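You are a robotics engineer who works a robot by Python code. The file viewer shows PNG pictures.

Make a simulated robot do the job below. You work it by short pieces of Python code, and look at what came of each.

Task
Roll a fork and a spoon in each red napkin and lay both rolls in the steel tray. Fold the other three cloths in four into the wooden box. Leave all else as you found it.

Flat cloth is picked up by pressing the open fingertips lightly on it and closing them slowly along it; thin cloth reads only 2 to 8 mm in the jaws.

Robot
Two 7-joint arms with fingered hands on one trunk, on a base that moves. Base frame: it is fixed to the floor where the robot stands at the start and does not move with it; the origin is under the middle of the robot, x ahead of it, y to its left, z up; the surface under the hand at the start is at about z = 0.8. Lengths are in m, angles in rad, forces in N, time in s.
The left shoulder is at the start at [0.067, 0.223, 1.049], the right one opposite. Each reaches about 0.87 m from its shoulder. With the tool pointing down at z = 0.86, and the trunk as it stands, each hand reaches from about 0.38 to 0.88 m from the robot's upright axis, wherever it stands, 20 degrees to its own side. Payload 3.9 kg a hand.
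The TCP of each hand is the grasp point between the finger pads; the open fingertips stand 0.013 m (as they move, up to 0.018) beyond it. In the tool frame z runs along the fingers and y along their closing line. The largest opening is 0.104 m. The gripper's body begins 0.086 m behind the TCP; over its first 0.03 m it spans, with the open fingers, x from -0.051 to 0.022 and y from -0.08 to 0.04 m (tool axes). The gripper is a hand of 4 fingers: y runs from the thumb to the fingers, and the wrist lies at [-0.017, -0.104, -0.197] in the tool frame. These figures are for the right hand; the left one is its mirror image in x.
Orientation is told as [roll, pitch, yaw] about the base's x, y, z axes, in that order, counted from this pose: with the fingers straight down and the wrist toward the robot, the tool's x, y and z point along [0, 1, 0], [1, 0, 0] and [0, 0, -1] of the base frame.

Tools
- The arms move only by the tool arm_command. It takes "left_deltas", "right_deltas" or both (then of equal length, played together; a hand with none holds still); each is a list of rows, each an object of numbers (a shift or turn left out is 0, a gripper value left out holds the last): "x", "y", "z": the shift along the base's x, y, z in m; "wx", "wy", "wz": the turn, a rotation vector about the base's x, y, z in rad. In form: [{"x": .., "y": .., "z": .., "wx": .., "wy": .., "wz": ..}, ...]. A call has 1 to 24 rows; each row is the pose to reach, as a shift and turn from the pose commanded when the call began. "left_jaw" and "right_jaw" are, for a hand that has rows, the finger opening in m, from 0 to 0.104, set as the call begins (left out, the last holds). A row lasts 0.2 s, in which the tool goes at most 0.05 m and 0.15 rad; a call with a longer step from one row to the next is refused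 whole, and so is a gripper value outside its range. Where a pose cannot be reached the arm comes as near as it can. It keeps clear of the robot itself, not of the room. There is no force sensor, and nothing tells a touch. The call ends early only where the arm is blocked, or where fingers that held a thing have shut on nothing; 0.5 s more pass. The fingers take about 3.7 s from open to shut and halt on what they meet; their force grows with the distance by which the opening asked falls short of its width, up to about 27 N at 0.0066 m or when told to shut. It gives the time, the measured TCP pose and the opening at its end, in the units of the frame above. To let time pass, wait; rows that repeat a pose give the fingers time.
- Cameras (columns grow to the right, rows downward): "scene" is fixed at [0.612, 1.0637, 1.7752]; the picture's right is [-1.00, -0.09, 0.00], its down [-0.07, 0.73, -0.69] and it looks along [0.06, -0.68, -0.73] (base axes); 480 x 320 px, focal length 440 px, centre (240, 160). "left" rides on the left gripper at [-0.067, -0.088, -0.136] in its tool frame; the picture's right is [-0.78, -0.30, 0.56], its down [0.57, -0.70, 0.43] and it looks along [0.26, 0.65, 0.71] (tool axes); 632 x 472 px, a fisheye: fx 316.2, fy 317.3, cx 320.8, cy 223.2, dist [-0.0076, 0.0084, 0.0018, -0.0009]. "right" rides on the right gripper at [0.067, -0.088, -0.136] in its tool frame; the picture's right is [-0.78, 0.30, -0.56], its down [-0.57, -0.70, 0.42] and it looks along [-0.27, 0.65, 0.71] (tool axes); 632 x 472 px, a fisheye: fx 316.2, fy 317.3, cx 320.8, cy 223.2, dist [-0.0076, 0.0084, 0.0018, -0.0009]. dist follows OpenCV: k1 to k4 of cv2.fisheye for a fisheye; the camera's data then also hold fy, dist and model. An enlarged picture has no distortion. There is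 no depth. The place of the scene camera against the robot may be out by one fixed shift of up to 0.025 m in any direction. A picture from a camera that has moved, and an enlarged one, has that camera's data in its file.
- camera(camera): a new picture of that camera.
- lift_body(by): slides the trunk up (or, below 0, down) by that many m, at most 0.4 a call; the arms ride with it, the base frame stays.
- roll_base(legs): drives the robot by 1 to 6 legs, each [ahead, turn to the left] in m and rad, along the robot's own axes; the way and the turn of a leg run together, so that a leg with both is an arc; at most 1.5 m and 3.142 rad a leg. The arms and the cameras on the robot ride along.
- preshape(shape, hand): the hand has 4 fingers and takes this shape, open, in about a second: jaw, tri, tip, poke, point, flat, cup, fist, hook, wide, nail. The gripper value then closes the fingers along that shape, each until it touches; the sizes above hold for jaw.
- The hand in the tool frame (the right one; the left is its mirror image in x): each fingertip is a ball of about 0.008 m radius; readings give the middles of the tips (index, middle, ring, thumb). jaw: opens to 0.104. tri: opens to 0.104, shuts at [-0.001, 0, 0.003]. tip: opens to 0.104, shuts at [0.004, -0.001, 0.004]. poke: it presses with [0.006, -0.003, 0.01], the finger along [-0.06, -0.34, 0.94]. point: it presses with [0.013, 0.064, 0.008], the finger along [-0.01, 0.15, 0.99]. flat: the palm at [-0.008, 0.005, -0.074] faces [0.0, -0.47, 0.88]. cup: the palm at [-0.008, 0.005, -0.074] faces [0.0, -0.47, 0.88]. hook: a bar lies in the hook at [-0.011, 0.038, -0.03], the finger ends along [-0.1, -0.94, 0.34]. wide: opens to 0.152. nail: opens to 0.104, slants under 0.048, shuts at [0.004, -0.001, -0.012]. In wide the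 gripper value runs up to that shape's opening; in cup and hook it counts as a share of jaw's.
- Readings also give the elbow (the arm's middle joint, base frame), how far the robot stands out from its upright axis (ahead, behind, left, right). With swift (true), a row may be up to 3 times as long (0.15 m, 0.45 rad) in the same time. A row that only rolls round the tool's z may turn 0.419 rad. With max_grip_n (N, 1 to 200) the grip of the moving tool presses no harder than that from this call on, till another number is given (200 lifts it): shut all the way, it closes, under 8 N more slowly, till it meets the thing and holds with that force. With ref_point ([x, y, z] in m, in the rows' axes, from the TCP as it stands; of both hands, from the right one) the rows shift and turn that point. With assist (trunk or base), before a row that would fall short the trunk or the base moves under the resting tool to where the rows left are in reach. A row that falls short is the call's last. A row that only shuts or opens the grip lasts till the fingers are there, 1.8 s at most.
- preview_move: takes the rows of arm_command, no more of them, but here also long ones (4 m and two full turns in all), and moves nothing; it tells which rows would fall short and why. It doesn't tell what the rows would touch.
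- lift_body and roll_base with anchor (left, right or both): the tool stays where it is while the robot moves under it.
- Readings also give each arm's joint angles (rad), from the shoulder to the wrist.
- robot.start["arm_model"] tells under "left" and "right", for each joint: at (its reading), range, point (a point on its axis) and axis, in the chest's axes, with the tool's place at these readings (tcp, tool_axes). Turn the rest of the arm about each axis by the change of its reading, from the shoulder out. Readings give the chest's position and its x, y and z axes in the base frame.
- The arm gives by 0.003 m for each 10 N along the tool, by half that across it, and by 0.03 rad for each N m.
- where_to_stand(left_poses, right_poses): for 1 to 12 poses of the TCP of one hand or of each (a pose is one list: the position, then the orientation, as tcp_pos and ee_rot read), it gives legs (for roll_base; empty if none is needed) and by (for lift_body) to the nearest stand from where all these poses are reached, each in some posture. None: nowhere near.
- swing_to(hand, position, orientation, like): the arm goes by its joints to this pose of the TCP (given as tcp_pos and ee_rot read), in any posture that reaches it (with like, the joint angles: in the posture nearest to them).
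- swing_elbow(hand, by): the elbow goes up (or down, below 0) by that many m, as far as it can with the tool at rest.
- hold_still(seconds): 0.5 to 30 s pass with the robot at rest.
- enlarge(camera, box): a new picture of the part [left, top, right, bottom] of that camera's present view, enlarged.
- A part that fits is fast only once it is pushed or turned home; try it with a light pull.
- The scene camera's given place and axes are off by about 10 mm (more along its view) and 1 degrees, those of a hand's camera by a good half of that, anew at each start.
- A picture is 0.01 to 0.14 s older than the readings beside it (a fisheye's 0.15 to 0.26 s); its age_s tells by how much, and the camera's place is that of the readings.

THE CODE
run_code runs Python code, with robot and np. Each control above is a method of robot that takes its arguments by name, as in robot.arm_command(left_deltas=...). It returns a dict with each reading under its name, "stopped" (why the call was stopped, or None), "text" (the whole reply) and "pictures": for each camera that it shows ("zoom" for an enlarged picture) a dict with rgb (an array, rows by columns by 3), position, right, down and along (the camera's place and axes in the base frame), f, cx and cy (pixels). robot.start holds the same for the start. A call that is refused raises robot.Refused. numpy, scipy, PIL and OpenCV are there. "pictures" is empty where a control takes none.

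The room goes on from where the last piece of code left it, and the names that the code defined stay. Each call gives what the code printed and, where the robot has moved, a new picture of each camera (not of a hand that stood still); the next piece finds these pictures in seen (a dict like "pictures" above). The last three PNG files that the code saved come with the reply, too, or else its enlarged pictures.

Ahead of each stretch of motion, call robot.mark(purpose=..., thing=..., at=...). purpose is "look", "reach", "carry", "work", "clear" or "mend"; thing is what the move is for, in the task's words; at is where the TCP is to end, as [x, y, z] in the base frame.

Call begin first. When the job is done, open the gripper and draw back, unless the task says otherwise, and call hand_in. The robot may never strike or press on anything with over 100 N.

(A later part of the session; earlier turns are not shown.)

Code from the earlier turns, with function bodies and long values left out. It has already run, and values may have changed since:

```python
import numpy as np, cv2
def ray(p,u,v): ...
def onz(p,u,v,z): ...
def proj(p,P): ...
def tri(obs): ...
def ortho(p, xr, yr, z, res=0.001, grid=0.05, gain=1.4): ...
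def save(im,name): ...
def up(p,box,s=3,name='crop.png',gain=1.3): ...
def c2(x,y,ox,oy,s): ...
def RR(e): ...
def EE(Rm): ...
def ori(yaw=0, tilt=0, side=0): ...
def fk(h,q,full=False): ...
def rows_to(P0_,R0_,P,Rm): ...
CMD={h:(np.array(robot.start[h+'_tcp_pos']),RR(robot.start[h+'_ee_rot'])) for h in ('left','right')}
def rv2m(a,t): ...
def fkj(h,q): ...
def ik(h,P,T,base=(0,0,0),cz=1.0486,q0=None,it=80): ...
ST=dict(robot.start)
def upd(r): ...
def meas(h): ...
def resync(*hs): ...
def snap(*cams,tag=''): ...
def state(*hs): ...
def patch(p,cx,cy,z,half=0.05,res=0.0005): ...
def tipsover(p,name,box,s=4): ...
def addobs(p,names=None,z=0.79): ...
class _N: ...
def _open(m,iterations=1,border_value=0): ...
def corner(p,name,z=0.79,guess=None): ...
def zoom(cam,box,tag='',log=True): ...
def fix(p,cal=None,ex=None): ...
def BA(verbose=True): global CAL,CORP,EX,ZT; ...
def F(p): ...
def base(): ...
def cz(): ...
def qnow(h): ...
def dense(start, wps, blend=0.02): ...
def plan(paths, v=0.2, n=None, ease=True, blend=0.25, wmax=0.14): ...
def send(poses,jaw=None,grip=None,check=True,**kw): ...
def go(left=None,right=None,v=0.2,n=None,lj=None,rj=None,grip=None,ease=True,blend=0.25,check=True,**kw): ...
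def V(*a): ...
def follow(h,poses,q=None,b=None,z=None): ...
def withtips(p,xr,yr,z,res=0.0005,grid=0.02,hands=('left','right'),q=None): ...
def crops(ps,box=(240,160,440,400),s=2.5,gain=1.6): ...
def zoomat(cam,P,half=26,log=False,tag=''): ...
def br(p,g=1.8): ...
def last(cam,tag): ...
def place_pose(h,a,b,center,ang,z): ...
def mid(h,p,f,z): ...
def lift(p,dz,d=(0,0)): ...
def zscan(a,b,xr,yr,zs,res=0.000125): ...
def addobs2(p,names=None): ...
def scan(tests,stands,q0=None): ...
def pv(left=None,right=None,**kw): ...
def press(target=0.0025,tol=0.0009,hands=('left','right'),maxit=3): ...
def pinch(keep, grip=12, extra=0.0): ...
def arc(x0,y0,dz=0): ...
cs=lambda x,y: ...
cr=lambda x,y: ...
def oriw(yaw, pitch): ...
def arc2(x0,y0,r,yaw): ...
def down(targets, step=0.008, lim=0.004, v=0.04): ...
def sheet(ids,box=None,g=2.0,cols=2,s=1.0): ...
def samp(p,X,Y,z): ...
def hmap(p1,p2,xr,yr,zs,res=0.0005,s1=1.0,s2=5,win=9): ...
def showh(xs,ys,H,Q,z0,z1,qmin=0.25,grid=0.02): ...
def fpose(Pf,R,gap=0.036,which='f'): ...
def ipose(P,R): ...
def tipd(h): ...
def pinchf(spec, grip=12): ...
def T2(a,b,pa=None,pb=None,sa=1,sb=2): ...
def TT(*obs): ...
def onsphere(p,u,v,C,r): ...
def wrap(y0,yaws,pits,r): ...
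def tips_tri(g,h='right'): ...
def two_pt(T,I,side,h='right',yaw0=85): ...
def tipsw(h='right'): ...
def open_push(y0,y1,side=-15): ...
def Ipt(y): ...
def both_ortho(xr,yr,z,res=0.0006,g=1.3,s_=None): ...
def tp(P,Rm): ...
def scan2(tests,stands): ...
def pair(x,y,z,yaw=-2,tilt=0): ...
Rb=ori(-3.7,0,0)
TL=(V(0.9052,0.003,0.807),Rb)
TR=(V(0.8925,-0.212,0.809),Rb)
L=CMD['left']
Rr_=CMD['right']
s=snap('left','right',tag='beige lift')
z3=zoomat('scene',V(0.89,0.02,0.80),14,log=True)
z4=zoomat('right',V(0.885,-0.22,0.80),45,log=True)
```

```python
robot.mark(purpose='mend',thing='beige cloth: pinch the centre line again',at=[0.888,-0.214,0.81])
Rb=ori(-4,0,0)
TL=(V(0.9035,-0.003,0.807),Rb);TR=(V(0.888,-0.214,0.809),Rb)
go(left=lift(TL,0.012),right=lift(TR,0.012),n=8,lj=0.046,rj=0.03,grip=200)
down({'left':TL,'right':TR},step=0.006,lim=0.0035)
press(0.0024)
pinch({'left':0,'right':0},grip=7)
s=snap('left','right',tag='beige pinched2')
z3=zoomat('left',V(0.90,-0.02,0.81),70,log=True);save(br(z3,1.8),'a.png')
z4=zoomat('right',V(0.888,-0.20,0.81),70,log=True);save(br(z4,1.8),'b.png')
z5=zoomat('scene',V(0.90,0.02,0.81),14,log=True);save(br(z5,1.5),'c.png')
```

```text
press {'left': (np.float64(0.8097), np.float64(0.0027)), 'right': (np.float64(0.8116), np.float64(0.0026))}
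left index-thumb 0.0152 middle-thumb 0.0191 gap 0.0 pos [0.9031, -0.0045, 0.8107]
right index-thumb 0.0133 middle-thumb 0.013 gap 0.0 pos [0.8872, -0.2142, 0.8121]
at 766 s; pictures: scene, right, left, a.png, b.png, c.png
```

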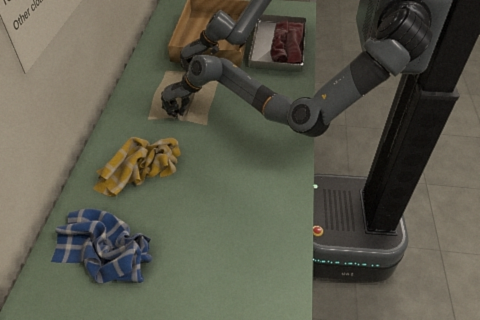

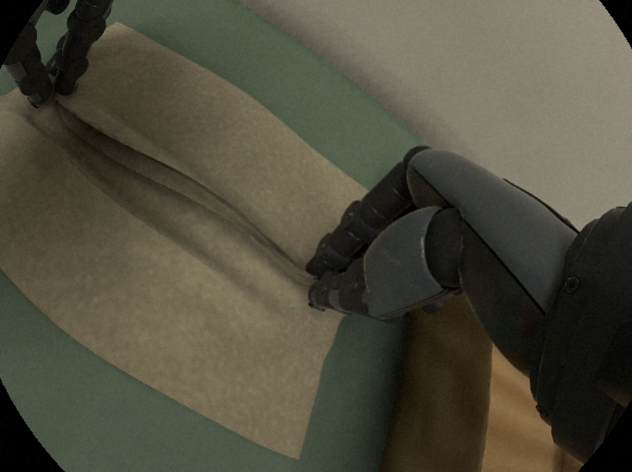

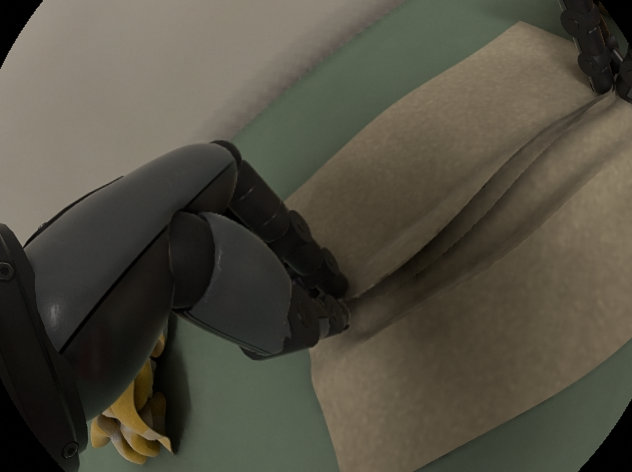

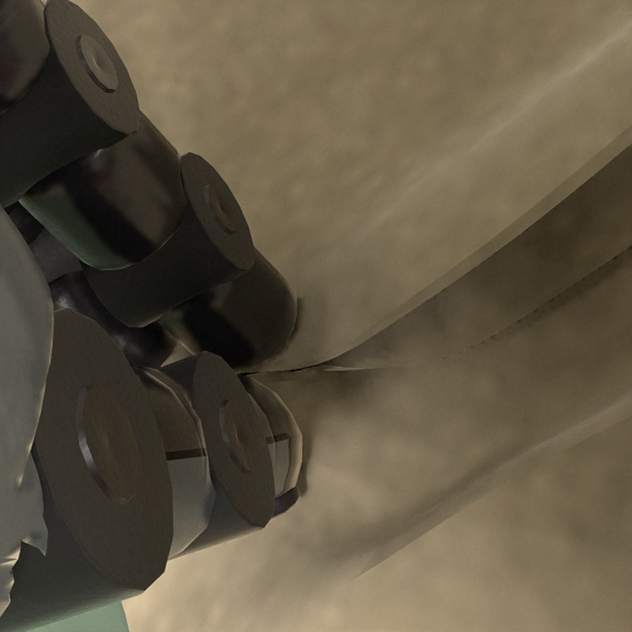

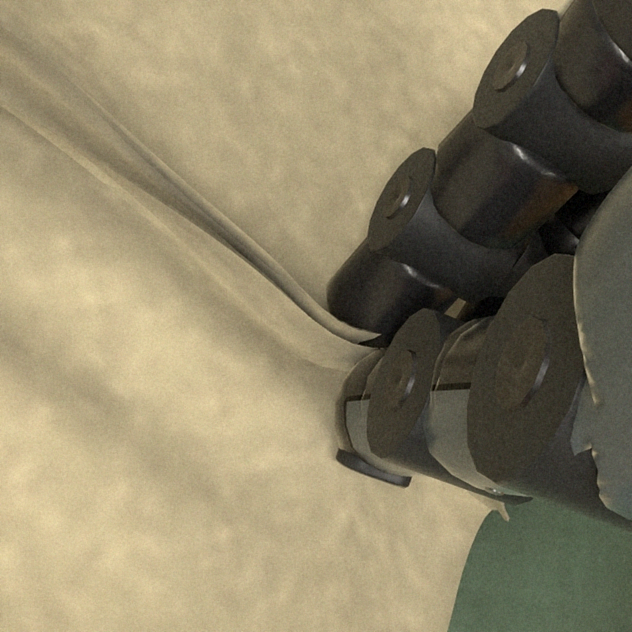

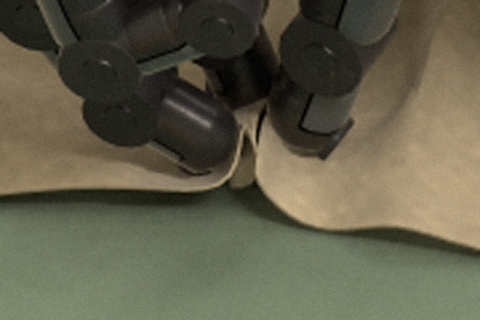

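```python
robot.mark(purpose='work',thing='beige cloth: fold in half',at=[0.75,-0.214,0.815])
L=CMD['left'];Rr_=CMD['right']
go(left=lift(L,0.045),right=lift(Rr_,0.043),n=8,lj=0,rj=0,grip=10)
print(tipd('left'),tipd('right'))
s=snap('left','right',tag='beige lift2')
z5=zoomat('scene',V(0.90,0.0,0.83),36,log=True);save(br(z5,1.5),'c.png')
```

```text
(np.float64(0.0146), np.float64(0.0164)) (np.float64(0.0126), np.float64(0.0123))
at 768 s; pictures: scene, right, left, c.png
```

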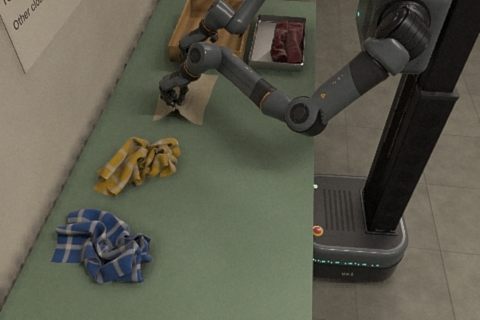

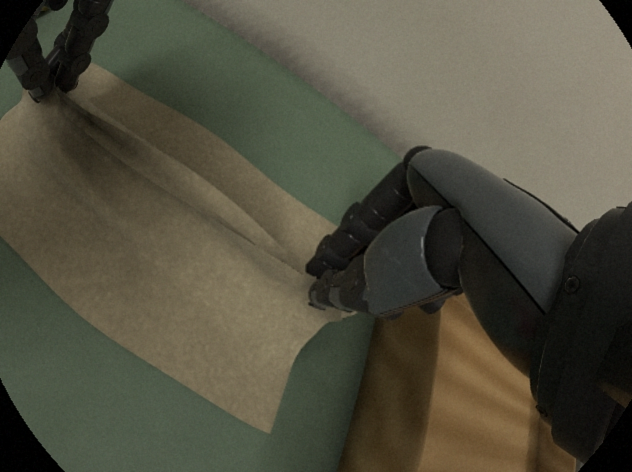

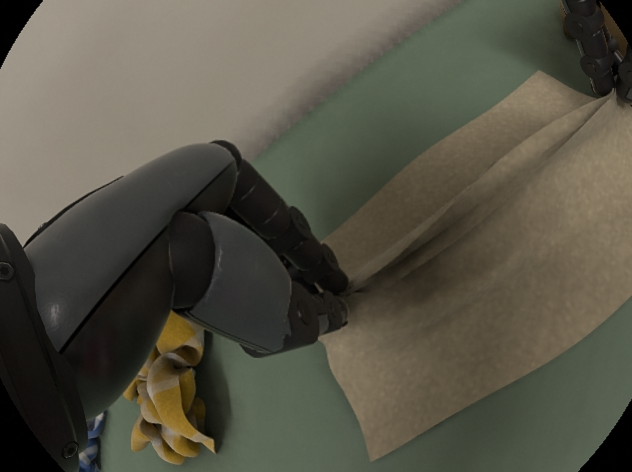

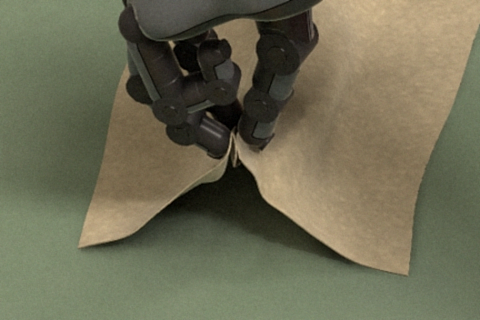

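```python
L=CMD['left'];Rr_=CMD['right']
go(left=[(L[0]+V(0.004,0.001,0.045),ori(-4,10,0)),(V(0.925,-0.001,0.935),ori(-4,25,0))],right=[(Rr_[0]+V(0.004,-0.001,0.045),ori(-4,10,0)),(V(0.91,-0.216,0.936),ori(-4,25,0))],v=0.06)
print(tipd('left'),tipd('right'))
s=snap('left','right',tag='beige hang')
z5=zoomat('scene',V(0.92,0.0,0.86),36,log=True);save(br(z5,1.5),'c.png')
```

```text
(np.float64(0.0146), np.float64(0.0164)) (np.float64(0.0126), np.float64(0.0123))
at 771 s; pictures: scene, right, left, c.png
```

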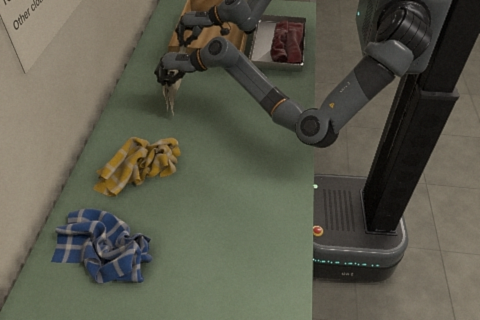

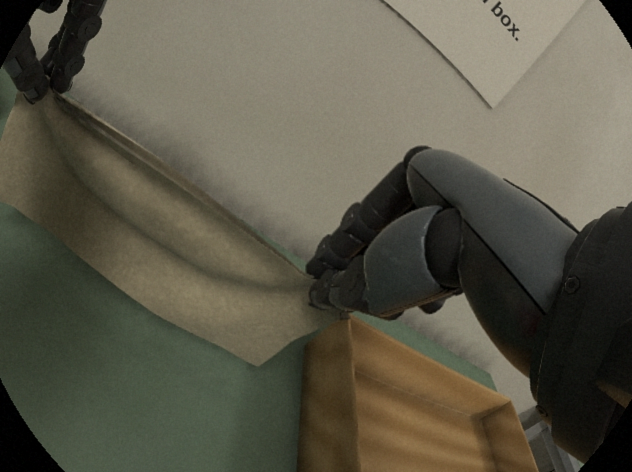

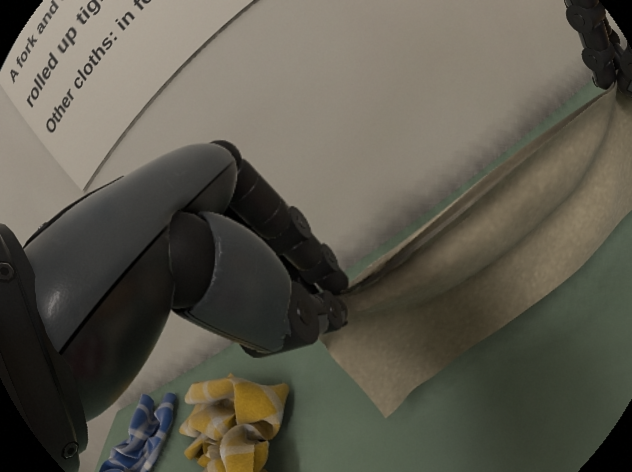

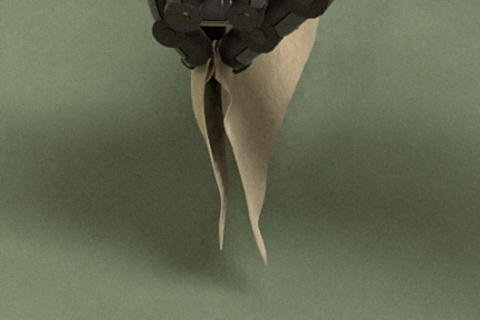

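```python
p=fix(z5)
for P in (V(0.925,0.025,0.932),V(0.925,0.025,0.87),V(0.925,0.025,0.81)): print(P,np.round(proj(p,P)))
print('near-left corner',TT((z5,265,265),(s['left'],387,417)))
print('near-right corner',TT((s['right'],259,367),(s['left'],632,205)))
def ony(p,u,v,y):
    r=ray(p,u,v);o,d=r if isinstance(r,tuple) else (np.array(p['position']),r);t=(y-o[1])/d[1];return o+t*d
print('far-left corner',np.round(ony(p,221,250,0.02),4),'near',np.round(ony(p,265,265,0.02),4))
```

```text
[0.925 0.025 0.932] [207.  75.]
[0.925 0.025 0.87 ] [223. 181.]
[0.925 0.025 0.81 ] [237. 277.]
near-left corner (array([0.9089, 0.0308, 0.8241]), [0.0003, 0.0003])
near-right corner (array([ 0.9603, -0.2652,  0.7637]), [0.0018, 0.0018])
far-left corner [0.9324 0.02   0.8221] near [0.9117 0.02   0.8142]
at 771 s; pictures: none, as the robot has not moved
```

```python
prof=[(0.895,0.908,28),(0.84,0.865,33),(0.79,0.832,37),(0.765,0.820,38)]
go(left=[(V(x,0.004,z),ori(-3,t,0)) for x,z,t in prof],right=[(V(x-0.012,-0.211,z+0.002),ori(-3,t,0)) for x,z,t in prof],v=0.12)
print(tipd('left'),tipd('right'),meas('left')[0]-CMD['left'][0],meas('right')[0]-CMD['right'][0],ST['left_elbow'],ST['right_elbow'])
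s=snap('left','right',tag='beige laid')
z5=zoomat('scene',V(0.83,-0.05,0.81),40,log=True);save(br(z5,1.4),'c.png')
```

```text
(np.float64(0.0146), np.float64(0.0164)) (np.float64(0.0126), np.float64(0.0123)) [ 0.     -0.0011  0.0006] [-0.0005 -0.0008 -0.0001] [0.317, 0.2661, 0.9489] [0.4699, -0.509, 1.0799]
at 774 s; pictures: scene, right, left, c.png
```

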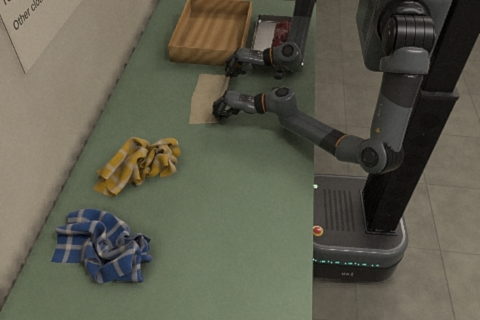

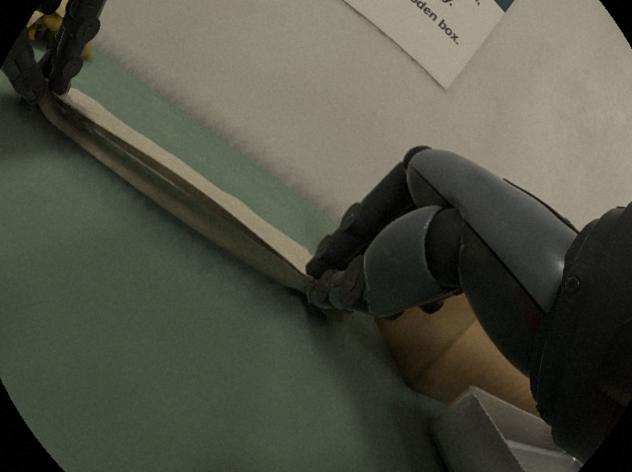

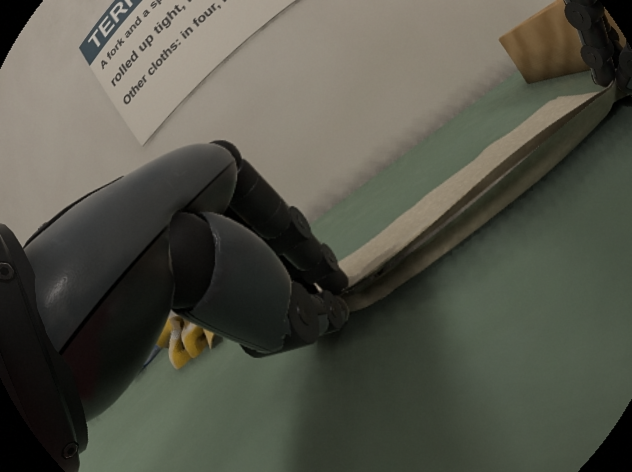

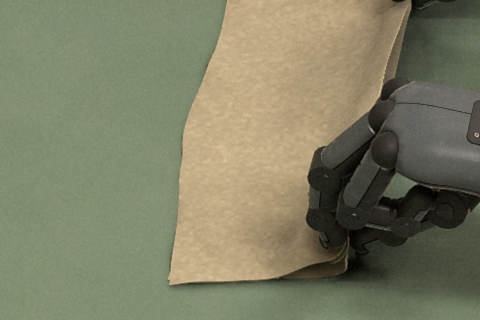

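```python
robot.mark(purpose='clear',thing='beige cloth',at=[0.73,-0.21,0.86])
L=CMD['left'];Rr_=CMD['right']
go(left=lift(L,0.004,(-0.004,0)),right=lift(Rr_,0.004,(-0.004,0)),n=3,lj=0.02,rj=0.02,ease=False,grip=200)
go(left=[lift(L,0.006,(-0.03,0.004)),(L[0]+V(-0.035,0.02,0.06),ori(-3,25,0))],right=[lift(Rr_,0.006,(-0.03,0)),(Rr_[0]+V(-0.035,0.005,0.06),ori(0,25,0))],v=0.1)
robot.mark(purpose='reach',thing='beige cloth: middle for the second fold',at=[0.81,-0.10,0.81])
go(left=[(V(0.76,0.12,0.92),ori(0,12,0)),(V(0.80,0.19,0.93),ori(0,0,0))],right=[(V(0.76,-0.16,0.90),ori(40,10,0)),(V(0.81,-0.108,0.865),ori(86,0,0))],v=0.14,rj=0.046,lj=0.036)
s=snap('left','right',tag='beige half')
z5=zoomat('scene',V(0.81,-0.02,0.80),30,log=True);save(br(z5,1.4),'c.png')
save(both_ortho((0.70,0.94),(-0.28,0.08),0.80,res=0.0006,g=1.0),'a.png')
```

```text
at 780 s; pictures: scene, right, left, c.png, a.png
```

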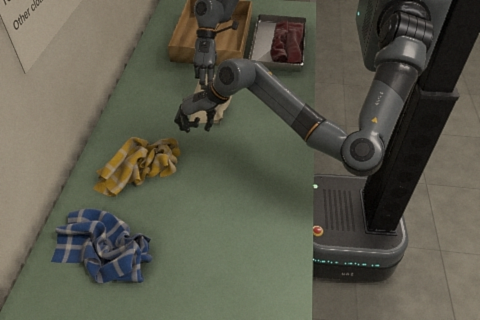

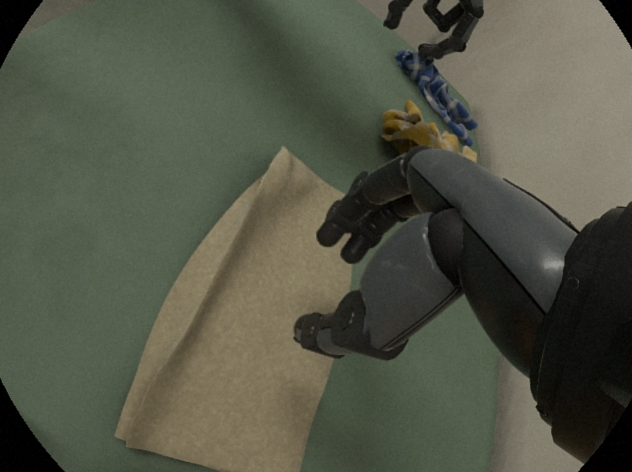

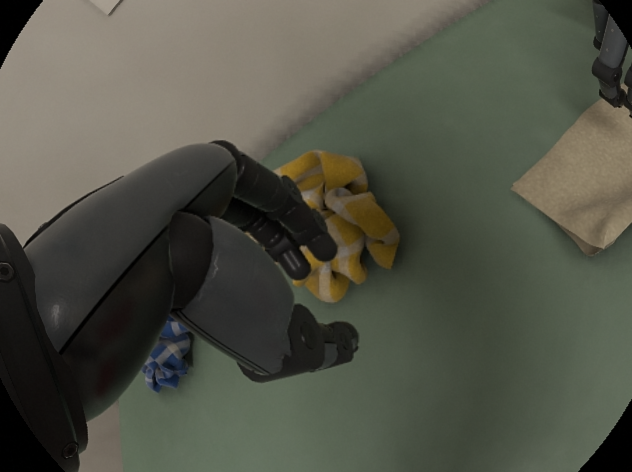

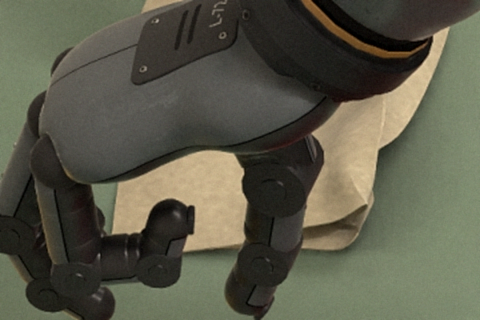

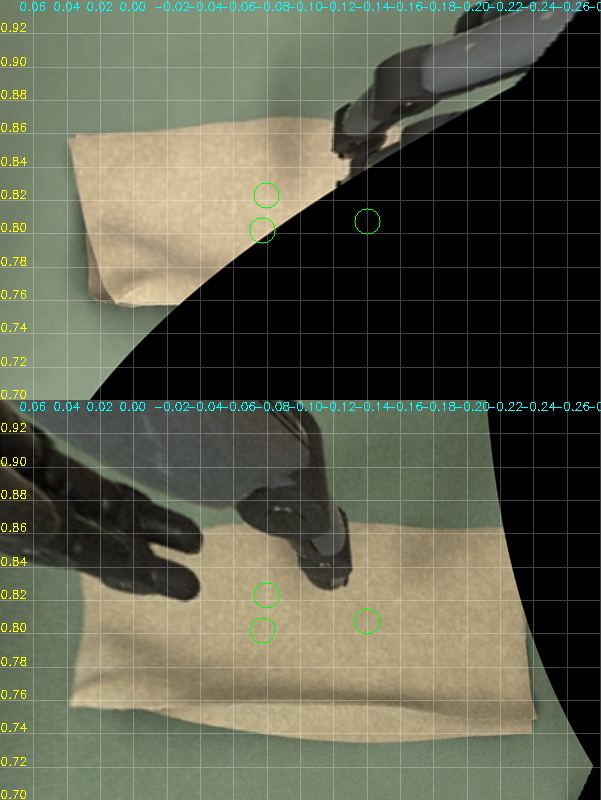

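```python
Rr=ori(89,0,0);TR=(V(0.800,-0.1025,0.8095),Rr)
go(right=[lift(TR,0.03,(0.003,-0.002)),lift(TR,0.010)],v=0.08)
down({'right':TR},step=0.005,lim=0.0035)
press(0.0026,hands=('right',));print(tipsw())
robot.mark(purpose='work',thing='beige cloth: fold in four',at=[0.80,-0.10,0.95])
pinch({'right':0},grip=7)
s=snap('left','right',tag='beige pinch3')
z4=zoomat('right',V(0.79,-0.10,0.81),110,log=True);save(br(z4,1.8),'b.png')
```

```text
press {'right': (np.float64(0.8113), np.float64(0.0018))}
{'index': array([ 0.7908, -0.0721,  0.8077]), 'middle': array([ 0.8117, -0.0733,  0.8065]), 'ring': array([ 0.8306, -0.111 ,  0.8656]), 'thumb': array([ 0.7994, -0.1349,  0.8087])}
right index-thumb 0.0133 middle-thumb 0.0134 gap 0.0 pos [0.8002, -0.1026, 0.813]
at 787 s; pictures: scene, right, b.png
```

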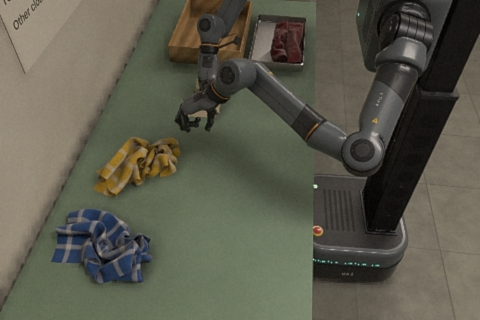

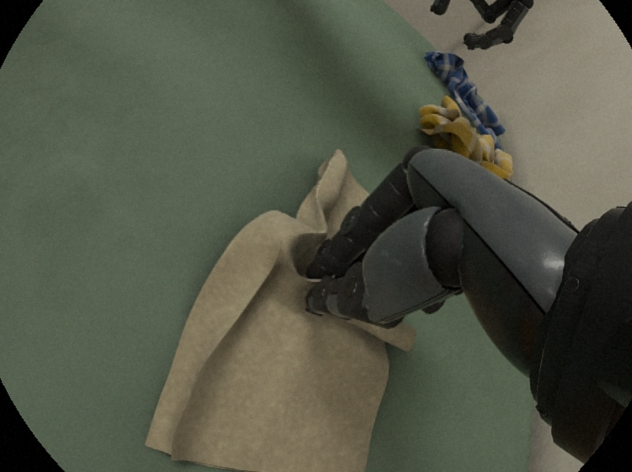

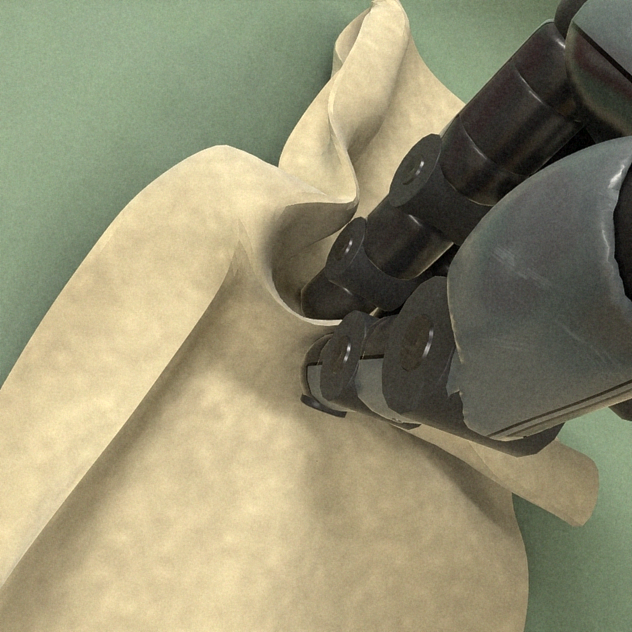

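```python
P,Rm=CMD['right']
go(right=[(P+V(0,0,0.05),Rm),(P+V(0.005,0,0.155),ori(80,0,0))],v=0.07,rj=0,grip=12)
print(tipd('right'))
s=snap('left','right',tag='beige hang2')
z4=zoomat('right',V(0.80,-0.10,0.90),170,log=True);save(br(z4,1.8),'a.png')
z3=zoomat('left',V(0.80,-0.09,0.88),90,log=True);save(br(z3,1.8),'b.png')
z5=zoomat('scene',V(0.80,-0.10,0.88),30,log=True);save(br(z5,1.4),'c.png')
```

```text
(np.float64(0.0126), np.float64(0.0118))
at 791 s; pictures: scene, right, a.png, b.png, c.png
```

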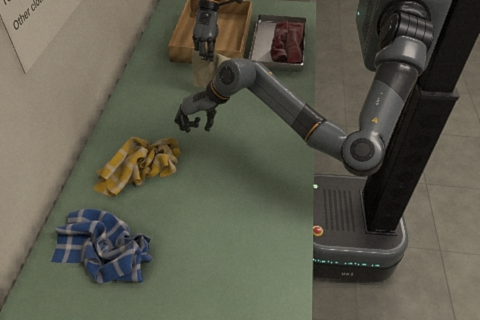

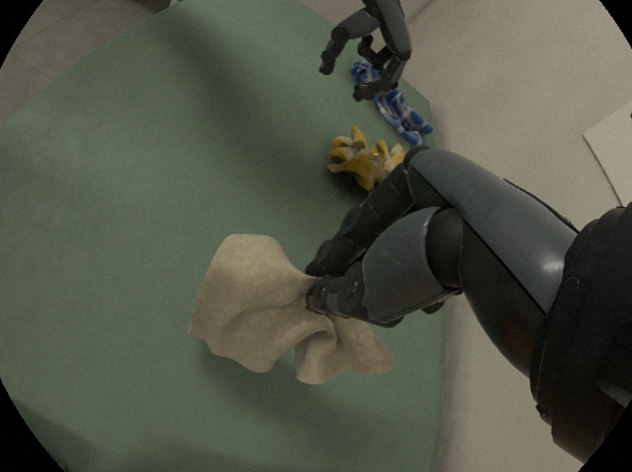

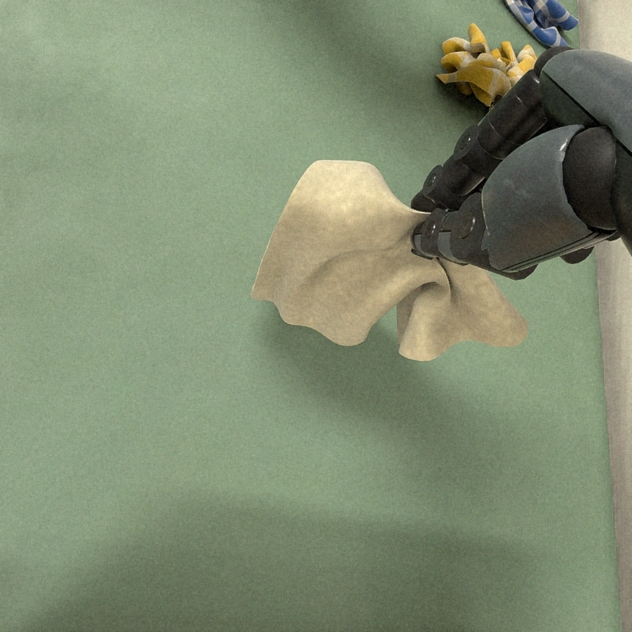

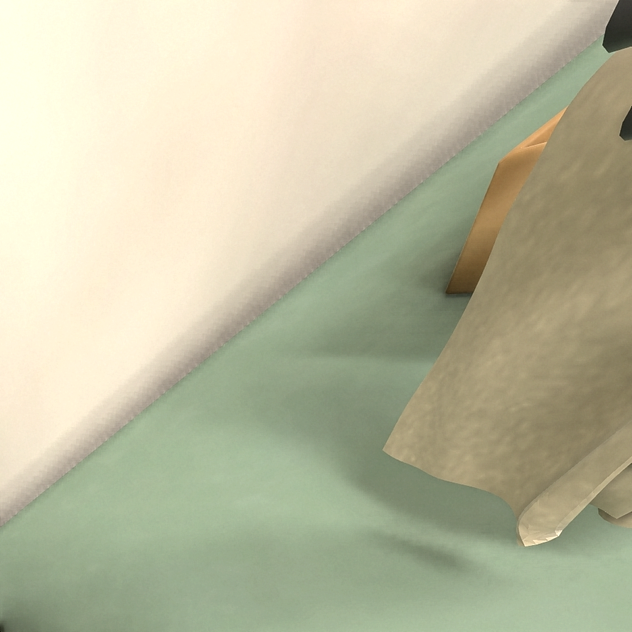

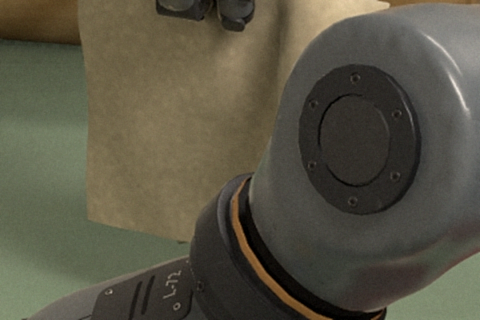

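```python
robot.mark(purpose='carry',thing='beige cloth into the wooden box',at=[0.82,-0.40,0.825])
z4=zoom('right',[170,220,410,400]);save(br(z4,1.8),'a.png')
go(right=[(V(0.84,-0.13,1.01),ori(50,0,0)),(V(0.88,-0.20,1.025),ori(5,10,0))],v=0.12)
s=snap('left','right',tag='beige hang3')
z5=zoomat('scene',V(0.88,-0.20,0.96),30,log=True);save(br(z5,1.4),'c.png')
z4=zoom('right',[150,200,410,400]);save(br(z4,1.8),'b.png')
```

```text
PREVIEW: right hand would fall short: row 10, 11 (row 10: joint 5, 7 at its end (1 is at the shoulder); short by 0.012 m and 0.157 rad; another posture of the arm reaches the last pose; with assist the robot looks for a place from which the rows are in reach)
right fingertips at the last pose, as now bent (base frame): [[0.883, -0.193, 1.022], [0.883, -0.211, 1.021], [0.867, -0.232, 1.087], [0.871, -0.202, 1.019]]
Traceback (most recent call last):
  File "code294", line 3, in <module>
    go(right=[(V(0.84,-0.13,1.01),ori(50,0,0)),(V(0.88,-0.20,1.025),ori(5,10,0))],v=0.12)
    ~~^^^^^^^^^^^^^^^^^^^^^^^^^^^^^^^^^^^^^^^^^^^^^^^^^^^^^^^^^^^^^^^^^^^^^^^^^^^^^^^^^^^
  File "code16", line 46, in go
    return send(plan(paths,v,n,ease,blend),jaw,grip,check,**kw)
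  File "code16", line 32, in send
    if 'short' in t: print('PREVIEW:',t); raise RuntimeError('out of reach')
                                          ^^^^^^^^^^^^^^^^^^^^^^^^^^^^^^^^^^
RuntimeError: out of reach
at 791 s; pictures: scene, a.png
```

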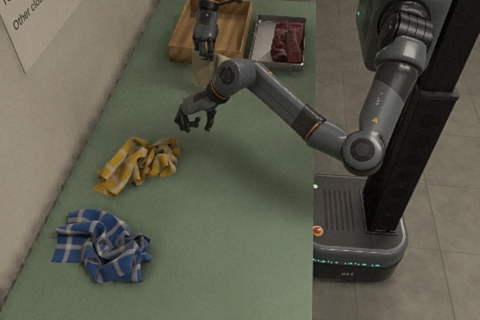

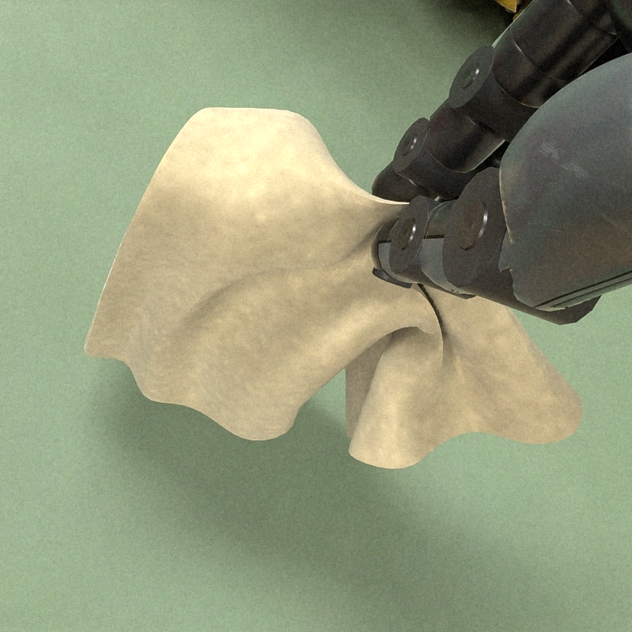

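```python
path=[(V(0.805,-0.15,1.015),ori(82,-4,0)),(V(0.805,-0.35,1.025),ori(80,-10,0)),(V(0.805,-0.56,1.02),ori(80,-20,0)),(V(0.805,-0.60,0.975),ori(82,-24,0))]
lay=[(V(0.805,-0.585,0.94),ori(84,-26,0)),(V(0.805,-0.53,0.88),ori(86,-30,0)),(V(0.805,-0.475,0.832),ori(87,-34,0))]
pv(right=path+lay)
follow('right',path+lay)
```

```text
20 every row is in reach
right [ 0.805 -0.15   1.015] e0.000 m0.86 [ 1.59  1.06 -1.71  1.45 -0.78  0.91  2.1 ] elb [ 0.55 -0.46  1.28]
right [ 0.805 -0.35   1.025] e0.000 m0.79 [ 1.36  1.37 -1.47  1.36 -0.9   1.21  1.87] elb [ 0.49 -0.53  1.27]
right [ 0.805 -0.56   1.02 ] e0.000 m0.53 [ 1.28  1.39 -1.45  0.89 -0.99  1.47  1.46] elb [ 0.48 -0.54  1.26]
right [ 0.805 -0.6    0.975] e0.000 m0.56 [ 1.2   1.32 -1.43  0.75 -1.05  1.45  1.33] elb [ 0.49 -0.53  1.23]
right [ 0.805 -0.585  0.94 ] e0.000 m0.63 [ 1.14  1.3  -1.4   0.81 -1.11  1.38  1.36] elb [ 0.49 -0.53  1.22]
right [ 0.805 -0.53   0.88 ] e0.000 m0.77 [ 1.07  1.24 -1.38  0.97 -1.24  1.24  1.52] elb [ 0.49 -0.53  1.2 ]
right [ 0.805 -0.475  0.832] e0.000 m0.85 [ 1.05  1.14 -1.39  1.04 -1.39  1.16  1.69] elb [ 0.51 -0.51  1.18]
at 791 s; pictures: scene
```

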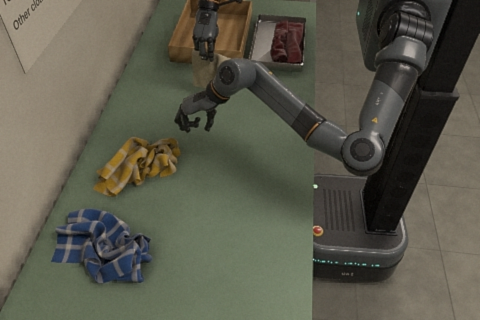

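```python
go(right=path,v=0.16)
print(tipd('right'))
s=snap('right',tag='beige over box');p=s['right']
z5=zoomat('scene',V(0.82,-0.56,0.89),30,log=True);save(br(z5,1.4),'c.png')
save(br(p,1.6),'a.png')
```

```text
(np.float64(0.013), np.float64(0.0118))
at 795 s; pictures: scene, right, c.png, a.png
```

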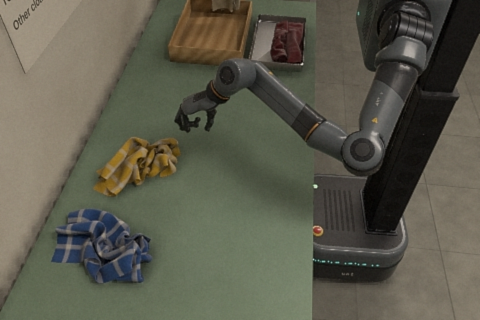

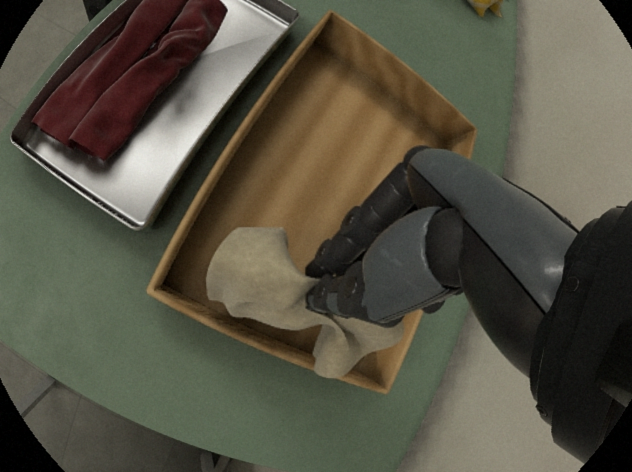

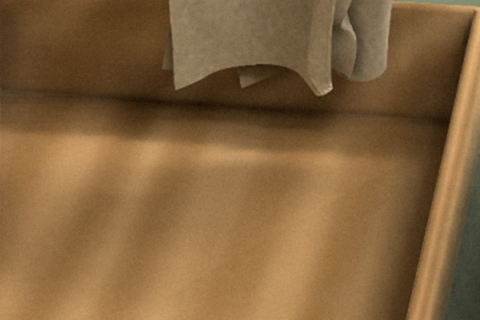

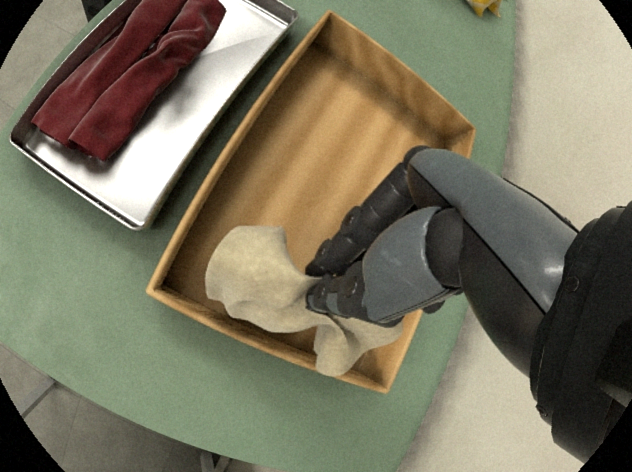

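```python
q=fix(p)
for nm,uv in (('near-left',(331,12)),('far-left',(476,130)),('near-right',(147,291)),('far-right',(388,393))): print(nm,np.round(onz(q,*uv,0.865),4))
sc=snap('scene')['scene']
zb=zoom('scene',[160,0,260,66]);save(br(zb,1.3),'b.png')
# inner floor corner near-left: seen at (316,42)
for z in (0.80,0.805,0.81): print(z,np.round(onz(q,316,42,z),4))
print('corner tips',np.round(ony(fix(z5),177,91,-0.59),4),np.round(ony(fix(z5),322,96,-0.59),4))
```

```text
near-left [ 0.7241 -0.2929  0.865 ]
far-left [ 0.9843 -0.3065  0.865 ]
near-right [ 0.7047 -0.6659  0.865 ]
far-right [ 0.9717 -0.6774  0.865 ]
0.8 [ 0.7296 -0.2921  0.8   ]
0.805 [ 0.7296 -0.2969  0.805 ]
0.81 [ 0.7297 -0.3017  0.81  ]
corner tips [ 0.8586 -0.59    0.851 ] [ 0.7839 -0.59    0.8522]
at 796 s; pictures: b.png
```

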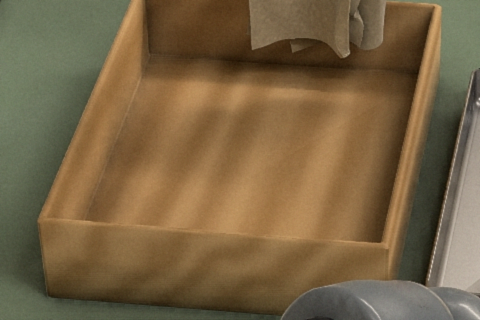

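```python
lay=[(V(0.807,-0.588,0.942),ori(85,-26,0)),(V(0.809,-0.535,0.885),ori(87,-30,0)),(V(0.811,-0.485,0.845),ori(87,-34,0)),(V(0.812,-0.46,0.832),ori(87,-36,0))]
go(right=lay,v=0.11)
print(tipd('right'),meas('right')[0]-CMD['right'][0])
s=snap('right',tag='beige in box');p=s['right']
z5=zoomat('scene',V(0.82,-0.52,0.82),28,log=True);save(br(z5,1.4),'c.png')
save(br(p,1.6),'a.png')
```

```text
(np.float64(0.013), np.float64(0.0118)) [ 0.0001 -0.0009  0.0001]
at 798 s; pictures: scene, right, c.png, a.png
```

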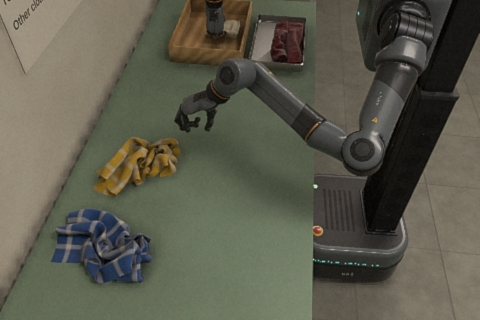

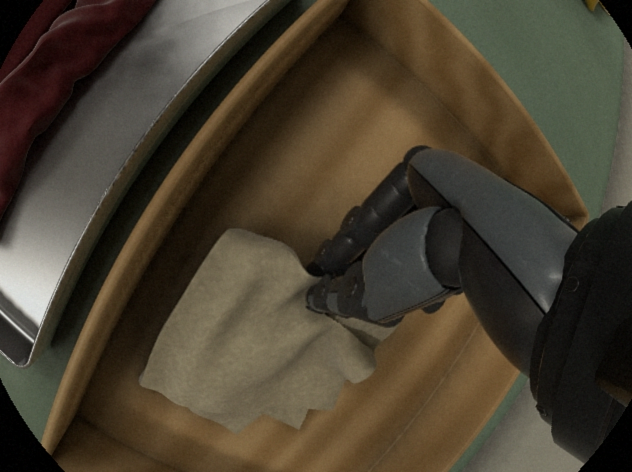

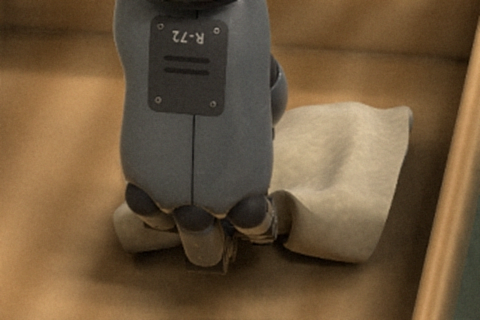

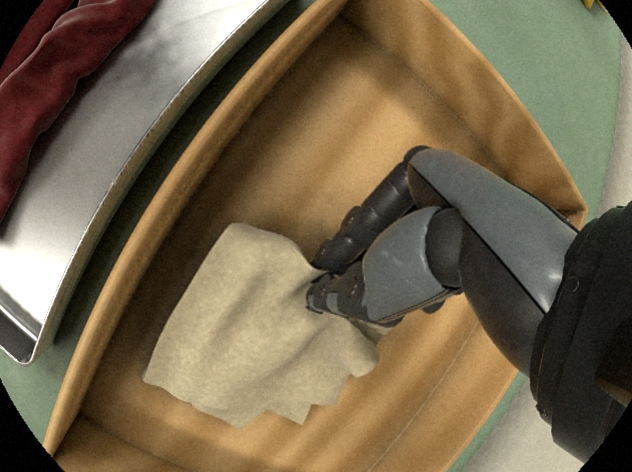

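```python
robot.mark(purpose='clear',thing='beige cloth',at=[0.85,-0.47,0.92])
P,Rm=CMD['right']
go(right=(P+V(0,0.003,0.003),Rm),n=3,rj=0.022,ease=False,grip=200)
go(right=[(P+V(0,0.022,0.012),ori(87,-30,0)),(P+V(0.01,0.025,0.06),ori(87,-25,0)),(V(0.86,-0.46,0.925),ori(87,-22,0))],v=0.09)
s=snap('right',tag='beige released');p=s['right']
z5=zoomat('scene',V(0.82,-0.52,0.82),24,log=True);save(br(z5,1.4),'c.png')
z4=zoomat('right',V(0.81,-0.53,0.815),115,log=True);save(br(z4,1.7),'a.png')
save(br({'rgb':withtips(p,(0.70,0.98),(-0.68,-0.40),0.813,res=0.0005,hands=('right',),q=fix(p))},1.1),'b.png')
```

```text
at 802 s; pictures: scene, right, c.png, a.png, b.png
```

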